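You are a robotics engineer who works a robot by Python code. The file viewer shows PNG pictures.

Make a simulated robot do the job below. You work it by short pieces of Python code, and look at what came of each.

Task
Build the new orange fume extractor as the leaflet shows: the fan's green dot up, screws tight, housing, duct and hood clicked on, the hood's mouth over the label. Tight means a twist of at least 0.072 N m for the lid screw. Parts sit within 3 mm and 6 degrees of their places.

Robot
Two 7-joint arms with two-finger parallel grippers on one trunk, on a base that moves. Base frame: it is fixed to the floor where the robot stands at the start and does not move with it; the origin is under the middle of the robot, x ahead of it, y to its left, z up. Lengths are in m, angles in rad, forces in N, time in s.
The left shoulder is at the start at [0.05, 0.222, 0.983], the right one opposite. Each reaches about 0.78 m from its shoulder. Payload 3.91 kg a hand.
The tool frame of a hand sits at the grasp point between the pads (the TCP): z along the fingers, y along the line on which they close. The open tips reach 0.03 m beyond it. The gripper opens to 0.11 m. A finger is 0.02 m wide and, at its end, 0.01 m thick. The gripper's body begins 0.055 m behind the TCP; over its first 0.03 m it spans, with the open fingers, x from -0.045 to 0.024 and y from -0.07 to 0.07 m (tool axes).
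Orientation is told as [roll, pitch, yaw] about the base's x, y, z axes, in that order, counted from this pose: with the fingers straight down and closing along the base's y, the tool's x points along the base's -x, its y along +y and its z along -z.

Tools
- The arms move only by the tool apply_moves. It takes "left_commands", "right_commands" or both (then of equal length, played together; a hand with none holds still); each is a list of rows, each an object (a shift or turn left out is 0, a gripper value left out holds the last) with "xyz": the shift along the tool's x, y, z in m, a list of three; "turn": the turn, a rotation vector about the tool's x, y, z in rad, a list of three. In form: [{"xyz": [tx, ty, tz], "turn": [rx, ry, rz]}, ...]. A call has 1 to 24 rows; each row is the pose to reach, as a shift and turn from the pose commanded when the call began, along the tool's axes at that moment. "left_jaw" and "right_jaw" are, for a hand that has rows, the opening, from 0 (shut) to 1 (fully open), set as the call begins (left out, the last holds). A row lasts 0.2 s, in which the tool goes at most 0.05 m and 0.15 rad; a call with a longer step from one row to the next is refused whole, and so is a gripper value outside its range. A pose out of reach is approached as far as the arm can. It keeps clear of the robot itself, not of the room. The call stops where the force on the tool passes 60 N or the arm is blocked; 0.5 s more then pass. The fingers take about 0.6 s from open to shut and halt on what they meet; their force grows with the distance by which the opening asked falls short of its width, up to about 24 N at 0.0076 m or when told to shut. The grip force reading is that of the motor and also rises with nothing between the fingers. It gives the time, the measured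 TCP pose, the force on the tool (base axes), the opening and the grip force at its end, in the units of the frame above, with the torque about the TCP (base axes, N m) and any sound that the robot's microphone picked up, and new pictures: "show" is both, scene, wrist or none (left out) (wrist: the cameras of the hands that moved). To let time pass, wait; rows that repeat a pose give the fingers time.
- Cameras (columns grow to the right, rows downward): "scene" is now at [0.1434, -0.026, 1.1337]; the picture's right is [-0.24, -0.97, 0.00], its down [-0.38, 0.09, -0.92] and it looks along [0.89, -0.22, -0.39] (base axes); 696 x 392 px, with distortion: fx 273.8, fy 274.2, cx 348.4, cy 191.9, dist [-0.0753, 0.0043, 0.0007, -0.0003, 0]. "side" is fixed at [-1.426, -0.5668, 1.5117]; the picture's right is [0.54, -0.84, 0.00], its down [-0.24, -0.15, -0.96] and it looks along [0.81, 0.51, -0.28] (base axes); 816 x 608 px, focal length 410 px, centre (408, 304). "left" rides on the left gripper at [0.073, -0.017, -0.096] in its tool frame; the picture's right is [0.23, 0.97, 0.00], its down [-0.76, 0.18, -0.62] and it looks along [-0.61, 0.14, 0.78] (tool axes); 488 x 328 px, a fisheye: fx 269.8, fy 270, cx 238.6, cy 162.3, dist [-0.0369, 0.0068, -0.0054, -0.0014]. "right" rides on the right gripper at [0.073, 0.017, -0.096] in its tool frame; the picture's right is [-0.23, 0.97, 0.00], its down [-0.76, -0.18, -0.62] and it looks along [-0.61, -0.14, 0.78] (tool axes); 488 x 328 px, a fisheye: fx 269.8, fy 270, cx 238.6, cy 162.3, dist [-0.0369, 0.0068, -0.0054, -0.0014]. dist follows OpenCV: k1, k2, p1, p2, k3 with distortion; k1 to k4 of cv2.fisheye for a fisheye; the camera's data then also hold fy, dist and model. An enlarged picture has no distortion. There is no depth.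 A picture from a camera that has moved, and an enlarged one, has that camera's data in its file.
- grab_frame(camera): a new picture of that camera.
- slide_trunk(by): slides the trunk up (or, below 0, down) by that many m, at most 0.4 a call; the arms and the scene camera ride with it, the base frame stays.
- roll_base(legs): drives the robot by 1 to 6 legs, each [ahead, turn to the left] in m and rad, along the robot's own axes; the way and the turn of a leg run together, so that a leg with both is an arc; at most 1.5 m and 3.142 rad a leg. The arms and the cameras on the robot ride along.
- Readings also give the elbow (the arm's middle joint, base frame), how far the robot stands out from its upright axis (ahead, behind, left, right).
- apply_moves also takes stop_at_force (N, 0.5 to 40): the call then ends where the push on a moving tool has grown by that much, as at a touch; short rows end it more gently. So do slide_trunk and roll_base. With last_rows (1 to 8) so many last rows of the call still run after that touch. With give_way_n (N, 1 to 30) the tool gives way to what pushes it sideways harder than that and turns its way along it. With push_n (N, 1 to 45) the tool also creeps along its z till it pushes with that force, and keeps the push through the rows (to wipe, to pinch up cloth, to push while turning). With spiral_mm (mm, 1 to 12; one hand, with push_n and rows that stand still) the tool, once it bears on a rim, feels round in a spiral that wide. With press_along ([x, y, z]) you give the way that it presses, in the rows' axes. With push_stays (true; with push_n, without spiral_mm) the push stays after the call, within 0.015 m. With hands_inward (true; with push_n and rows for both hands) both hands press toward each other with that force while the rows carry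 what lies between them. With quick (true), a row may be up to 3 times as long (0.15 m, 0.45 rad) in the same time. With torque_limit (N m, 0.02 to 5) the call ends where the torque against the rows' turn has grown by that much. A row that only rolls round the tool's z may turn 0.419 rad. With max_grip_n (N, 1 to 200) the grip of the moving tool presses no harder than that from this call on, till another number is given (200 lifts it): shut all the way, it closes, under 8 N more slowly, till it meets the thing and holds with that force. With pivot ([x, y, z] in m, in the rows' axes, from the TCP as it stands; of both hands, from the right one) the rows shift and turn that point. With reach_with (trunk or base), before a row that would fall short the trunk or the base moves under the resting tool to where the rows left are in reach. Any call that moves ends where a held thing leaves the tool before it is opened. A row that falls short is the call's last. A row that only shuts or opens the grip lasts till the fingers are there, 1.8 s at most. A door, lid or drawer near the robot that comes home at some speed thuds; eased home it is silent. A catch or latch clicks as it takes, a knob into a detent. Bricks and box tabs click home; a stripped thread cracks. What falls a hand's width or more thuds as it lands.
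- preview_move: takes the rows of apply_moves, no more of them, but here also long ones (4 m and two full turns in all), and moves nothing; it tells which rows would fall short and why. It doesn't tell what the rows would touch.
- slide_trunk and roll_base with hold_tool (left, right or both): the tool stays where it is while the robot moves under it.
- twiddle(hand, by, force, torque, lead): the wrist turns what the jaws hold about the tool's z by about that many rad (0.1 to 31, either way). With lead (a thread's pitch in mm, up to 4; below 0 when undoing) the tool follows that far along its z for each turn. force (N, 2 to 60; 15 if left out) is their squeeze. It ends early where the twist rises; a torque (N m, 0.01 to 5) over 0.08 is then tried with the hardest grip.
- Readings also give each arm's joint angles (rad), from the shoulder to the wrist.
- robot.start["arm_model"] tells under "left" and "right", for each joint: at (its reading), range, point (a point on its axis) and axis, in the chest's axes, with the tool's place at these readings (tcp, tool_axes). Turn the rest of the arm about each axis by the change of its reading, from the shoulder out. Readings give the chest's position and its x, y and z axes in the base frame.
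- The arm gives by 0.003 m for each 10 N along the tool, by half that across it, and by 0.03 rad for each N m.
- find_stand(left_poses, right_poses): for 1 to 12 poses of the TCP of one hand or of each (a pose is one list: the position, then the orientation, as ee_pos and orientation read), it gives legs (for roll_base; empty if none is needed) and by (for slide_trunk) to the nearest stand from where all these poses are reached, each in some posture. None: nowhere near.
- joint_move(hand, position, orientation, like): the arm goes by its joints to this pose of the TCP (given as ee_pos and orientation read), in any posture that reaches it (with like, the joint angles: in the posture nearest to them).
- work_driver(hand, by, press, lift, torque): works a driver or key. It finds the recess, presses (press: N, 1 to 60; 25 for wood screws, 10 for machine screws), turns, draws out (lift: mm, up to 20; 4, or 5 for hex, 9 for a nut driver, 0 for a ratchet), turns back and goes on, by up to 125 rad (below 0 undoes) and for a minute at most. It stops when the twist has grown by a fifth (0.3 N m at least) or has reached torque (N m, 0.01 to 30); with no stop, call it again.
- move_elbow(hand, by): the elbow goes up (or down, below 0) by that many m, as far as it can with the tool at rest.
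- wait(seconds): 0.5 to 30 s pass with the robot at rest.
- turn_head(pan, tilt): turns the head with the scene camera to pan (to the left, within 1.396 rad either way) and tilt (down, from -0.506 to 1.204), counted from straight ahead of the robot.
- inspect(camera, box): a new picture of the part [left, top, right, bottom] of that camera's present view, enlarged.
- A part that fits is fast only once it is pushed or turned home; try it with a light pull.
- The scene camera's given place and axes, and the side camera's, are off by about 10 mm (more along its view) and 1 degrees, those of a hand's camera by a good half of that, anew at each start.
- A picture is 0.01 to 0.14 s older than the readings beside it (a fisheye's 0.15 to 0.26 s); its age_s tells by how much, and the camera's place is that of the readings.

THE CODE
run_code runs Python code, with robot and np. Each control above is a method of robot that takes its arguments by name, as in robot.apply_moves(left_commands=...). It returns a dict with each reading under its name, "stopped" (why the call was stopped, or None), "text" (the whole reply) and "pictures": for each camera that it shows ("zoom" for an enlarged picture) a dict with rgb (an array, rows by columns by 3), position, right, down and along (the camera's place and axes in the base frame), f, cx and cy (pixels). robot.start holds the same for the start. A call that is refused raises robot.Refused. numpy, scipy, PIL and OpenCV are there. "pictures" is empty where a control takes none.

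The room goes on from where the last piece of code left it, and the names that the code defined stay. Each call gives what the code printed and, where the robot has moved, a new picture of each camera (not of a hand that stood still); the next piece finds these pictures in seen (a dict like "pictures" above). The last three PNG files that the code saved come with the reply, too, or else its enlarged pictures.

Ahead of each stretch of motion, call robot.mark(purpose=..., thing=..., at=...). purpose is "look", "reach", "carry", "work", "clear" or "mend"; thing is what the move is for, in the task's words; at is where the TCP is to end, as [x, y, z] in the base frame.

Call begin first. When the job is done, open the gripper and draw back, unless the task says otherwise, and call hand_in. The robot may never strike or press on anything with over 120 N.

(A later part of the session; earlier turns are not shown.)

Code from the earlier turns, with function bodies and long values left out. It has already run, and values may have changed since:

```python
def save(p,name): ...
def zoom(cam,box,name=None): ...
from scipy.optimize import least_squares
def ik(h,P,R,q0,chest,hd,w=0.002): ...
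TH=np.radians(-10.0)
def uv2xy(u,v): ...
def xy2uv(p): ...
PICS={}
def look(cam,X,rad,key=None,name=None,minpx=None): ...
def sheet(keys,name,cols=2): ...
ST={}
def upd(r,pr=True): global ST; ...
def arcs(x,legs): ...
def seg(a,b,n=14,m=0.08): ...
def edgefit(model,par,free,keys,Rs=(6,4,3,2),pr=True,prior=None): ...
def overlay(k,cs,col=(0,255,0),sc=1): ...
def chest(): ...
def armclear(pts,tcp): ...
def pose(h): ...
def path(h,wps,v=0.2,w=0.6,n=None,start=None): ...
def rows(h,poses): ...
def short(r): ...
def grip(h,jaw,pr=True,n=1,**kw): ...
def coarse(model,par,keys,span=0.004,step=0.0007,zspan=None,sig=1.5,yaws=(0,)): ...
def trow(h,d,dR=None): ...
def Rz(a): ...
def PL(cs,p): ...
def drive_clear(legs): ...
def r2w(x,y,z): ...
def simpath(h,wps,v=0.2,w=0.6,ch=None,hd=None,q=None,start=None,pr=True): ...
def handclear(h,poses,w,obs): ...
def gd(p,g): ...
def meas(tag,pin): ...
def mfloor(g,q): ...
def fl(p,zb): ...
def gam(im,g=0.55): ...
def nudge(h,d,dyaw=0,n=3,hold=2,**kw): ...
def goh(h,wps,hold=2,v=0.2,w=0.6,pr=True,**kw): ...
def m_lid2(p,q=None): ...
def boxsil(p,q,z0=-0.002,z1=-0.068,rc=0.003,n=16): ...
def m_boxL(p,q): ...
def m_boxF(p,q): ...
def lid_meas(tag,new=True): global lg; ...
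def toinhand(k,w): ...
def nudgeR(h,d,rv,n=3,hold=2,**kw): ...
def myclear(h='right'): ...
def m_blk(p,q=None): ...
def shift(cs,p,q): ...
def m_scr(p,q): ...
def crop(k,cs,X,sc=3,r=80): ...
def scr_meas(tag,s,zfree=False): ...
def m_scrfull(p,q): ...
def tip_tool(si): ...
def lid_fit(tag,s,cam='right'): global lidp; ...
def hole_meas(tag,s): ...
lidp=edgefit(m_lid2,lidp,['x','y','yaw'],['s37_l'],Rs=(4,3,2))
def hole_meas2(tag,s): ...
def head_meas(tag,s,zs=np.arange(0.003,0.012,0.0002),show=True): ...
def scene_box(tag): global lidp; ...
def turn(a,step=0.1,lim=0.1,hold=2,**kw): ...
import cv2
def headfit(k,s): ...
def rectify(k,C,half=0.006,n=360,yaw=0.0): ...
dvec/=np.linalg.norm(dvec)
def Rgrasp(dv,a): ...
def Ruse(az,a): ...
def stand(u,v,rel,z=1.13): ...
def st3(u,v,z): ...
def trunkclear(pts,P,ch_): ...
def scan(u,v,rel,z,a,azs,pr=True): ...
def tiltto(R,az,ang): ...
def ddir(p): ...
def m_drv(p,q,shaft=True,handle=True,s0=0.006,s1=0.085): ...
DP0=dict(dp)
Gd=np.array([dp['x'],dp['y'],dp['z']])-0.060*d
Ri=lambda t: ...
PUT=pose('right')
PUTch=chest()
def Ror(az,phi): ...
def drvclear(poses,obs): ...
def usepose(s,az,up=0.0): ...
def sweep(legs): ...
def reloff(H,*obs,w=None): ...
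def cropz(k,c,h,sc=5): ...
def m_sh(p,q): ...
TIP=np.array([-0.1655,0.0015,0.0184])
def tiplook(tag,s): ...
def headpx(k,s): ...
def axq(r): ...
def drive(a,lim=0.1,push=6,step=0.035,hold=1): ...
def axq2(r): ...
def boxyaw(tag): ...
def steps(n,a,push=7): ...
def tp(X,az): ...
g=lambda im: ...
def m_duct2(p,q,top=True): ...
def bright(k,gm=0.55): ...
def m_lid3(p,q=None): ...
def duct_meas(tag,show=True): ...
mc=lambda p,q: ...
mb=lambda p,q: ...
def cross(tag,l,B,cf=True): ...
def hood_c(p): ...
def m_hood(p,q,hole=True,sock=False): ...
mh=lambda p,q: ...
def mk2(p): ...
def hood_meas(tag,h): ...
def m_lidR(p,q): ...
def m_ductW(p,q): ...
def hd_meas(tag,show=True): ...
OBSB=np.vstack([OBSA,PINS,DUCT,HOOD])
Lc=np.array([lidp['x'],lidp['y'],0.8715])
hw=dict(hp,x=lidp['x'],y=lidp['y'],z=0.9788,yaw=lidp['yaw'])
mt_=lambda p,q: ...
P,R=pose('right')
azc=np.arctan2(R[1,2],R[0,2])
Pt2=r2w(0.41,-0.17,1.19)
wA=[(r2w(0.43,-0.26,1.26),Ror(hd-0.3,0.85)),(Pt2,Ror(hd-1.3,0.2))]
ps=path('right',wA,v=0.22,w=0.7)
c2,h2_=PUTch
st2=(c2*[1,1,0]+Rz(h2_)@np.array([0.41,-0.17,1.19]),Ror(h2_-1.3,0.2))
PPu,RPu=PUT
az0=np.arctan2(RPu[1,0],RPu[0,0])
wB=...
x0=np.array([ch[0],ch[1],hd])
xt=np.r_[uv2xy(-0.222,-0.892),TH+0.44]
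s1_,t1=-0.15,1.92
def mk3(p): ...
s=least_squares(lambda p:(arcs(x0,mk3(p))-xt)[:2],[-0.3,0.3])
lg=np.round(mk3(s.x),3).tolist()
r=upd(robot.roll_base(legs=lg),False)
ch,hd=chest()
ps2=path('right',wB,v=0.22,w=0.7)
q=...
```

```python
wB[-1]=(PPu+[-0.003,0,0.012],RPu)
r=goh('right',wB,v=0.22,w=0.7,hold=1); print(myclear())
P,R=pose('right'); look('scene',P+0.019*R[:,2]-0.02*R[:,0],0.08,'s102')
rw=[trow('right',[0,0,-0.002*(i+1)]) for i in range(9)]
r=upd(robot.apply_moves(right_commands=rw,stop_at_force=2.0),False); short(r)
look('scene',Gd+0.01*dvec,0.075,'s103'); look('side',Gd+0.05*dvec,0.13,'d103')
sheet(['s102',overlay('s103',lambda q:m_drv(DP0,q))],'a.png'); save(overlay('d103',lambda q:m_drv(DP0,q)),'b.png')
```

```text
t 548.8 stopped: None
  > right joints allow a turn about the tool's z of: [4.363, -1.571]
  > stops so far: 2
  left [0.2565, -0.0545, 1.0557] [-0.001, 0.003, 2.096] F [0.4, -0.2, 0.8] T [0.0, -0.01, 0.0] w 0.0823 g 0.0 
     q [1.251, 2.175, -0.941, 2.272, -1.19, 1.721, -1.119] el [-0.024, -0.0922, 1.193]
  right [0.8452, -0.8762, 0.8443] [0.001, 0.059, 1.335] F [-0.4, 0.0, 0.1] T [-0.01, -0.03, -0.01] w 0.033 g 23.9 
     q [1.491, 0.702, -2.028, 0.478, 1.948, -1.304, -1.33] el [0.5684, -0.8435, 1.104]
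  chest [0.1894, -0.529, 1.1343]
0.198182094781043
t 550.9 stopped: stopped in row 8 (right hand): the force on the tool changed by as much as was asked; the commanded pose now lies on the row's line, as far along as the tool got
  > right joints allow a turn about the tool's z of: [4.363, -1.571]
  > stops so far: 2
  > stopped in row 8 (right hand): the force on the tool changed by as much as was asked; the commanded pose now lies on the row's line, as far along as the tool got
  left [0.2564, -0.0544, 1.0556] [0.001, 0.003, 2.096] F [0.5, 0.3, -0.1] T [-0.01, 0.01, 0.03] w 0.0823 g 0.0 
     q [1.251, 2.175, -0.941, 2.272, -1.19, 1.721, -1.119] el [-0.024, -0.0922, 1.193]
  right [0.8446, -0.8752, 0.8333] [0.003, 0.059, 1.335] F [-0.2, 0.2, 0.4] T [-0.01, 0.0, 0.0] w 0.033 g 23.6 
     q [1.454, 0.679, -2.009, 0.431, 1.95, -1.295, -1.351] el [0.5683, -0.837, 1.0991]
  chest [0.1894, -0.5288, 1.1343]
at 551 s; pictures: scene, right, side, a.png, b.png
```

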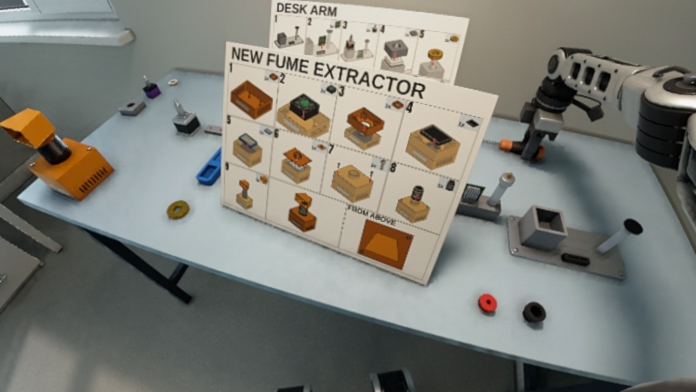

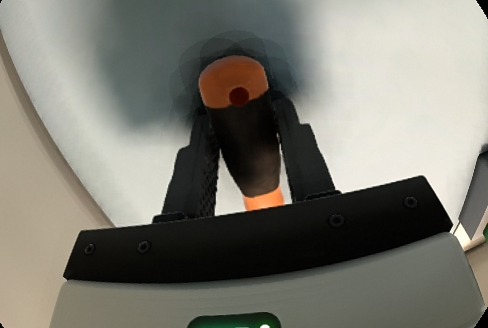

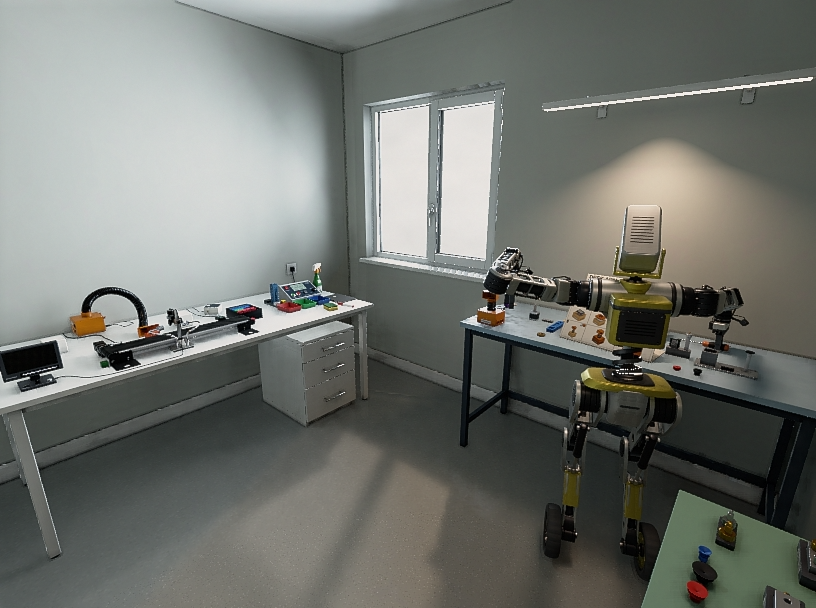

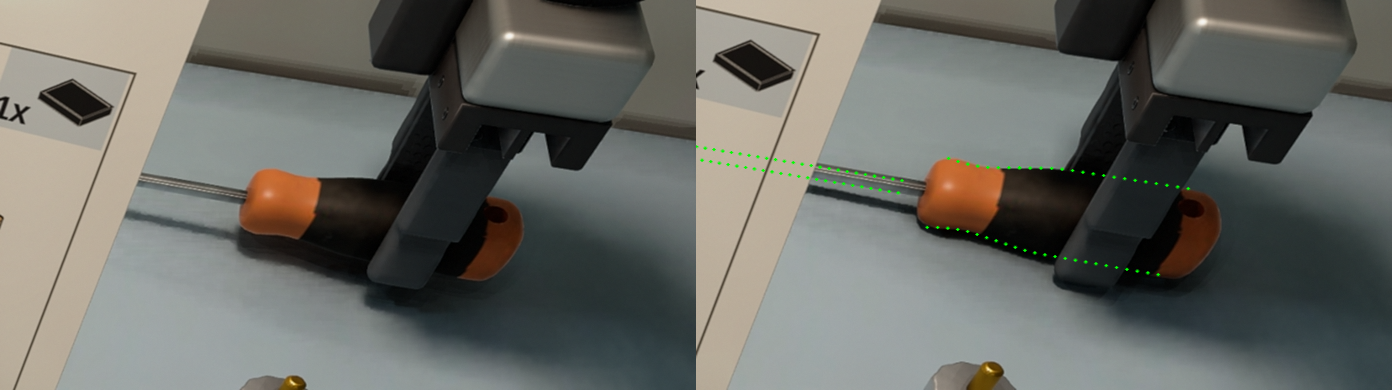

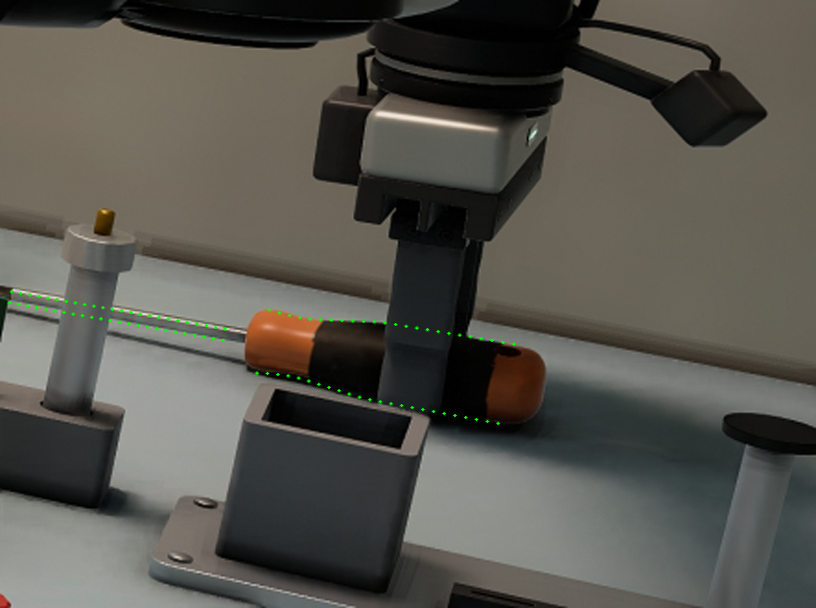

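```python
Pend=np.array([0.66,-0.86,1.06])
robot.mark(purpose='clear',thing='screwdriver',at=list(Pend))
r=grip('right',0.46,n=4)
look('scene',Gd+0.01*dvec,0.075,'s104'); look('right',Gd,0.06,'r104'); sheet(['r104',overlay('s104',lambda q:m_drv(DP0,q))],'a.png')
```

```text
t 552.1 stopped: None
  > right joints allow a turn about the tool's z of: [4.363, -1.571]
  > stops so far: 2
  left [0.2565, -0.0545, 1.0556] [0.001, 0.003, 2.096] F [-0.3, 0.1, -0.9] T [0.01, 0.01, 0.01] w 0.0823 g 0.1 
     q [1.251, 2.175, -0.941, 2.272, -1.19, 1.721, -1.119] el [-0.024, -0.0922, 1.193]
  right [0.8445, -0.8753, 0.8333] [0.003, 0.059, 1.335] F [0.0, -0.3, 0.7] T [0.01, 0.01, -0.03] w 0.0509 g 0.0 
     q [1.454, 0.679, -2.009, 0.431, 1.95, -1.295, -1.351] el [0.5717, -0.8371, 1.0941]
  chest [0.1895, -0.5289, 1.1343]
at 552 s; pictures: scene, right, side, a.png
```

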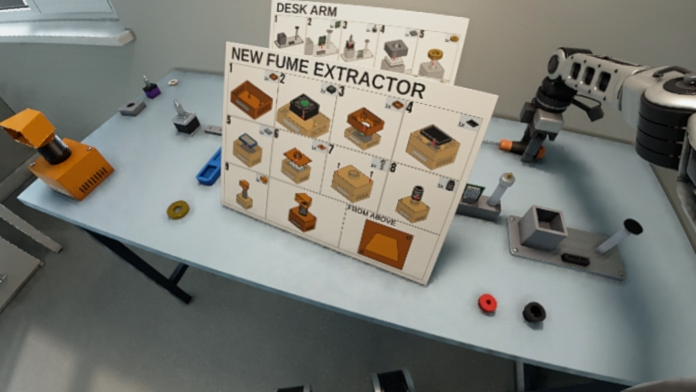

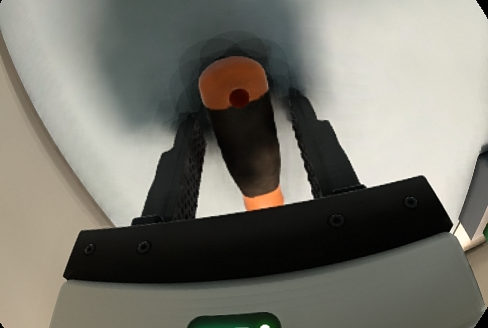

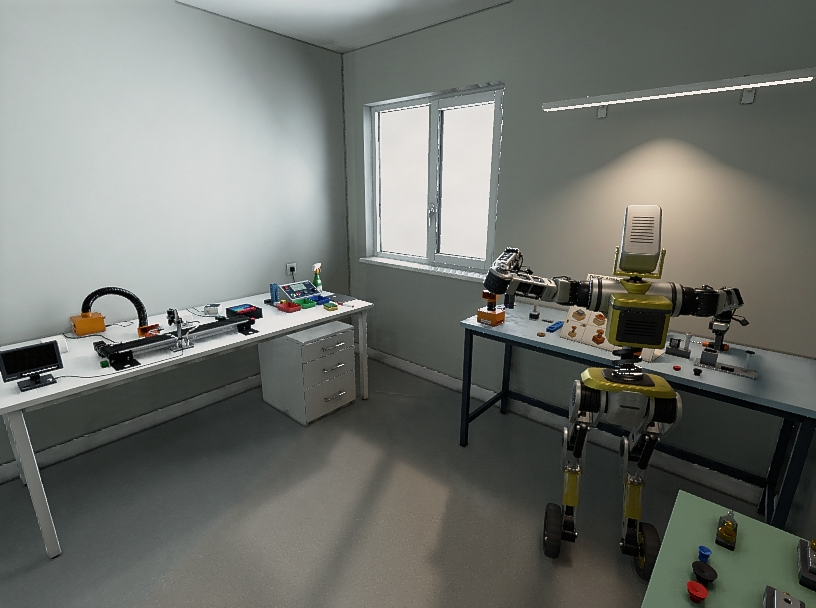

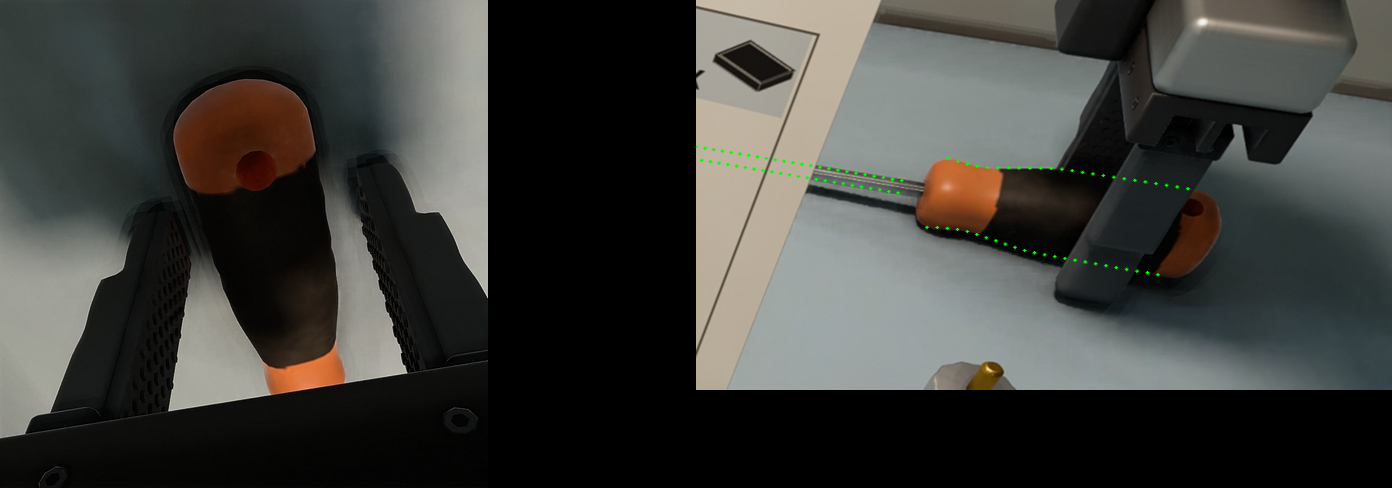

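```python
P,R=pose('right'); Pend=np.array([0.72,-0.87,1.03])
wE=[(P+[0,0,0.05],R),(P+[-0.035,0,0.13],R),(Pend,R)]
q=simpath('right',wE,pr=False); ps=path('right',wE); print(q.round(2),handclear('right',ps,0.09,OBSB)); t=robot.preview_move(right_commands=rows('right',ps))['text']; print(t)
if 'every row' in t and handclear('right',ps,0.09,OBSB).min()>0.06:
    robot.mark(purpose='clear',thing='screwdriver',at=list(Pend))
    r=goh('right',wE,hold=1,right_jaw=0.8)
    look('scene',Gd+0.01*dvec,0.075,'s105'); look('scene',Lc+[0,0,0.02],0.12,'s106'); look('side',Lc+[0,0,0.02],0.12,'d106')
    sheet([overlay('s105',lambda q:m_drv(DP0,q)),'s106'],'a.png'); save(PICS['d106'],'b.png')
    z=zoom('side',[455,270,785,400]); save(z,'c.png')
```

```text
[ 2.16  1.25 -2.05  1.5   1.7  -1.71 -0.86] [0.154 0.155 0.156 0.157 0.149 0.141 0.137 0.136]
every row is in reach
t 554.2 stopped: None
  > right joints allow a turn about the tool's z of: [3.84, -2.094]
  > stops so far: 2
  left [0.2567, -0.0544, 1.0556] [0.001, 0.003, 2.096] F [0.5, 0.3, -0.4] T [-0.02, 0.02, -0.01] w 0.0823 g 0.0 
     q [1.251, 2.175, -0.944, 2.272, -1.192, 1.719, -1.119] el [-0.024, -0.0922, 1.193]
  right [0.7209, -0.8691, 1.0297] [0.0, 0.059, 1.335] F [0.0, 0.5, 0.3] T [-0.03, -0.01, -0.01] w 0.088 g 0.1 
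     q [2.159, 1.248, -2.051, 1.503, 1.7, -1.703, -0.86] el [0.4611, -0.9735, 1.19]
  chest [0.1888, -0.5284, 1.1354]
at 554 s; pictures: scene, right, side, a.png, b.png, c.png
```

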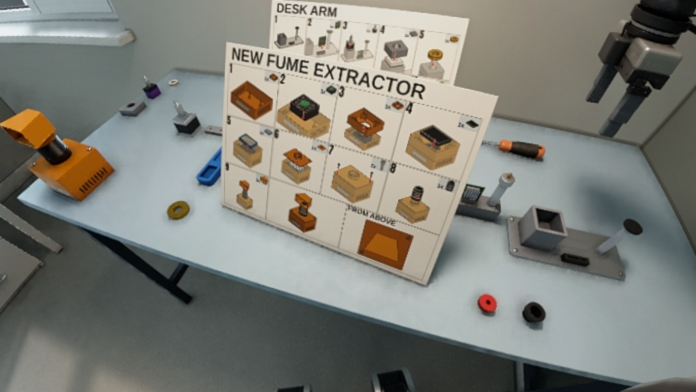

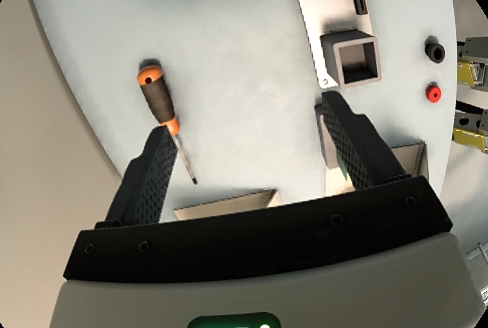

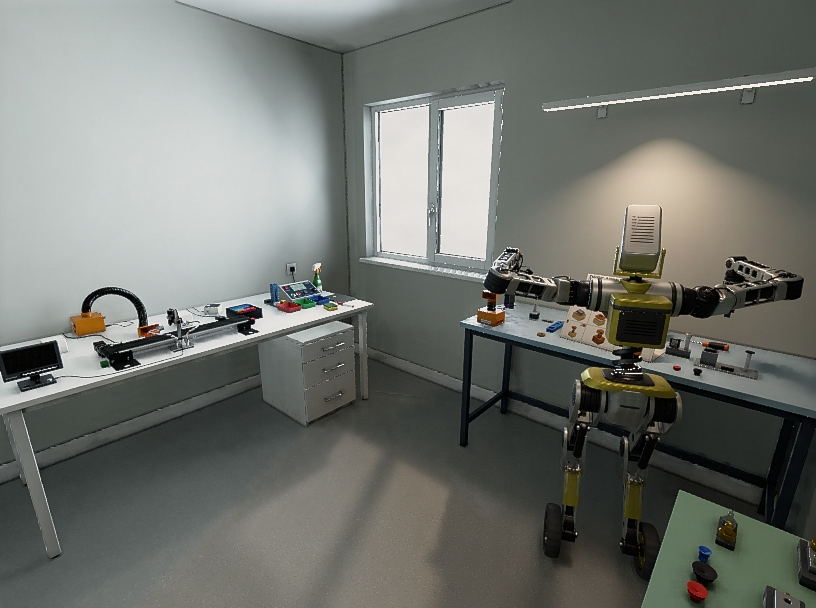

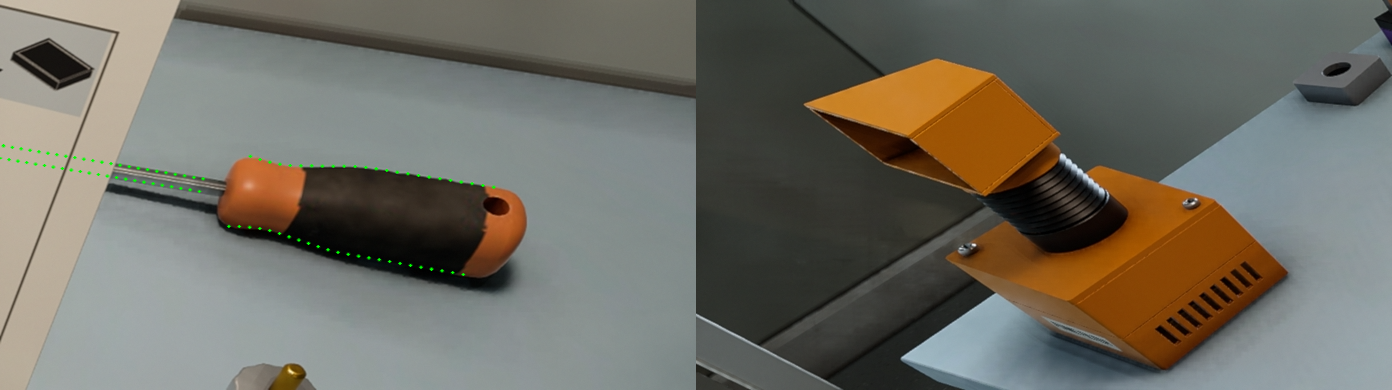

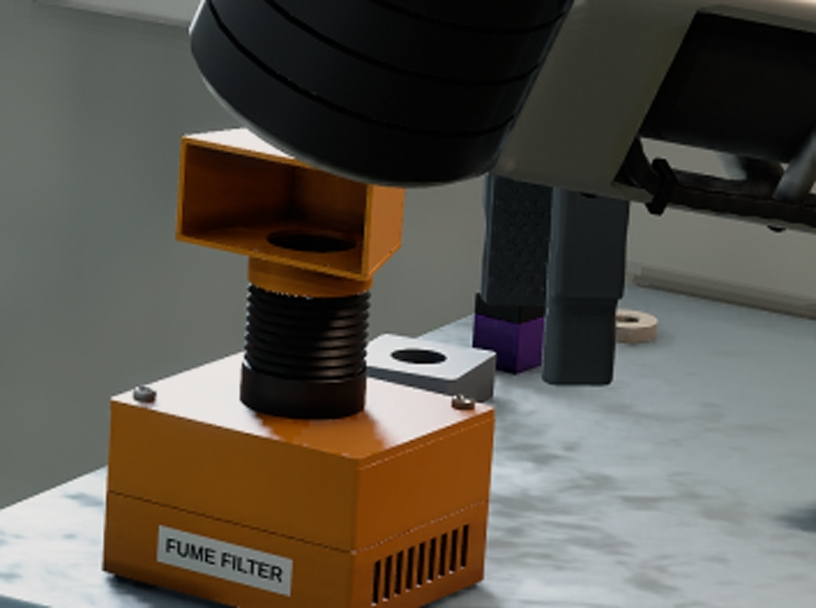

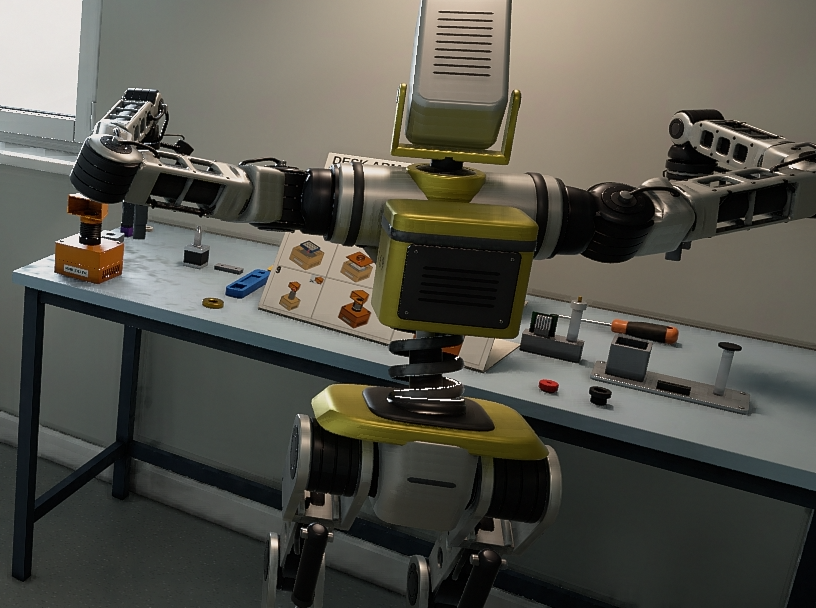

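```python
a=coarse(mh,hw,['s106'],span=0.003,step=0.0005,zspan=0.002); a=edgefit(mh,a,['x','y','z','yaw'],['s106','d106'],Rs=(5,3,2),pr=False)
mbx=lambda p,q:PL([seg((-p['L']/2,-p['W']/2,0),(p['L']/2,-p['W']/2,0),24,0.05),seg((p['L']/2,-p['W']/2,0),(p['L']/2,p['W']/2,0),24,0.05)],p)+m_ductW(p,q)
b=coarse(mbx,dict(lidp,z=0.8715),['s106'],span=0.003,step=0.0005,zspan=0.00001); b=edgefit(mbx,b,['x','y','z','yaw'],['s106','d106'],Rs=(5,3,2),pr=False)
print('hood - box: mm',(1000*np.array([a['x']-b['x'],a['y']-b['y'],a['z']-b['z']])).round(1),'deg',np.degrees(a['yaw']-b['yaw']).round(2))
now=robot.grab_frame(camera='side')['pictures']['side']['rgb']; st0=robot.start['pictures']['side']['rgb']
f=lambda im:cv2.resize(im[265:410,450:790],None,fx=4,fy=4,interpolation=cv2.INTER_CUBIC)
save(np.vstack([f(st0),f(now)]),'a.png'); save(np.hstack([st0[260:608,0:816][:,:700],now[260:608,0:816][:,:700]]),'b.png')
save(np.hstack([st0[480:608,640:816],now[480:608,640:816]]).repeat(3,0).repeat(3,1),'c.png')
```

```text
hood - box: mm [ -0.7   0.3 106.5] deg -0.48
at 554 s; pictures: a.png, b.png, c.png
```

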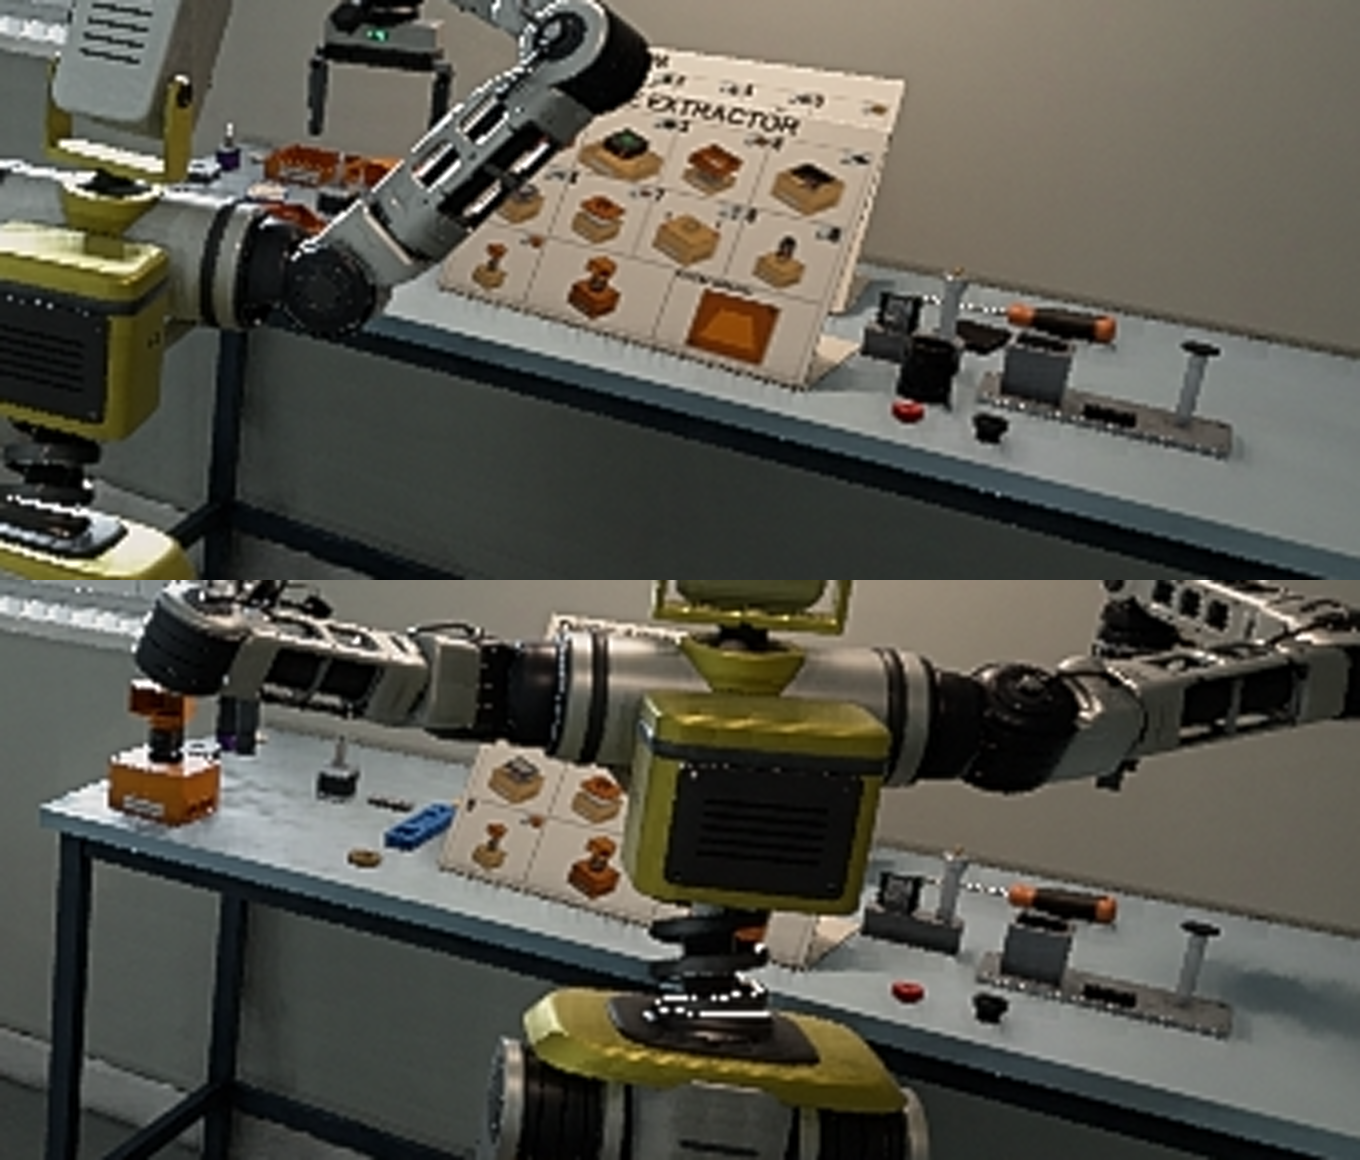

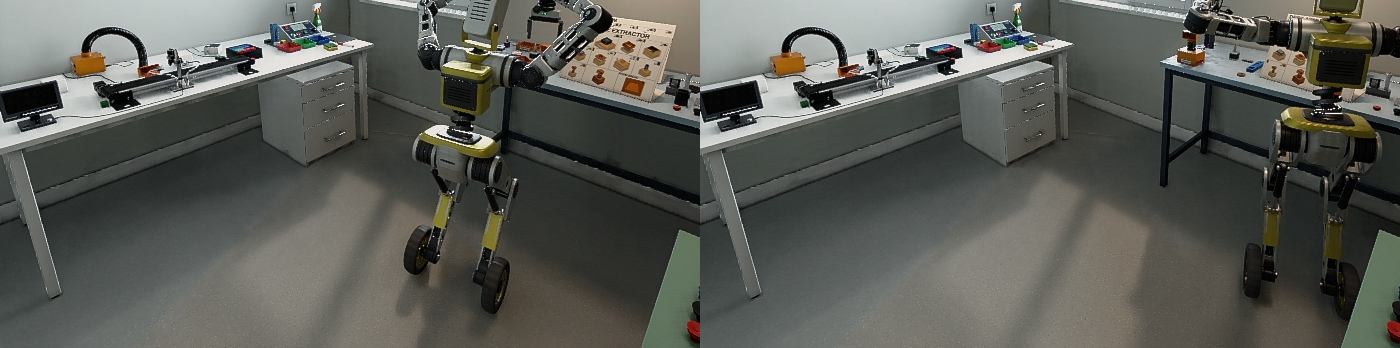

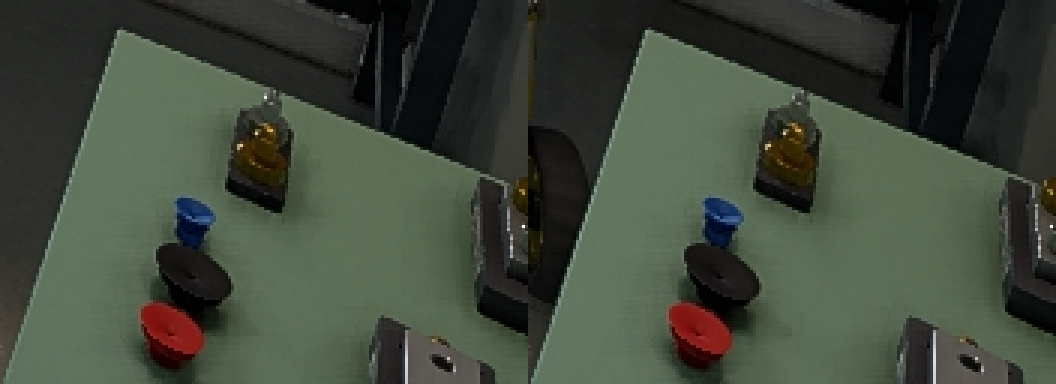

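Request:
hand_in()

```text
Handed in.
```

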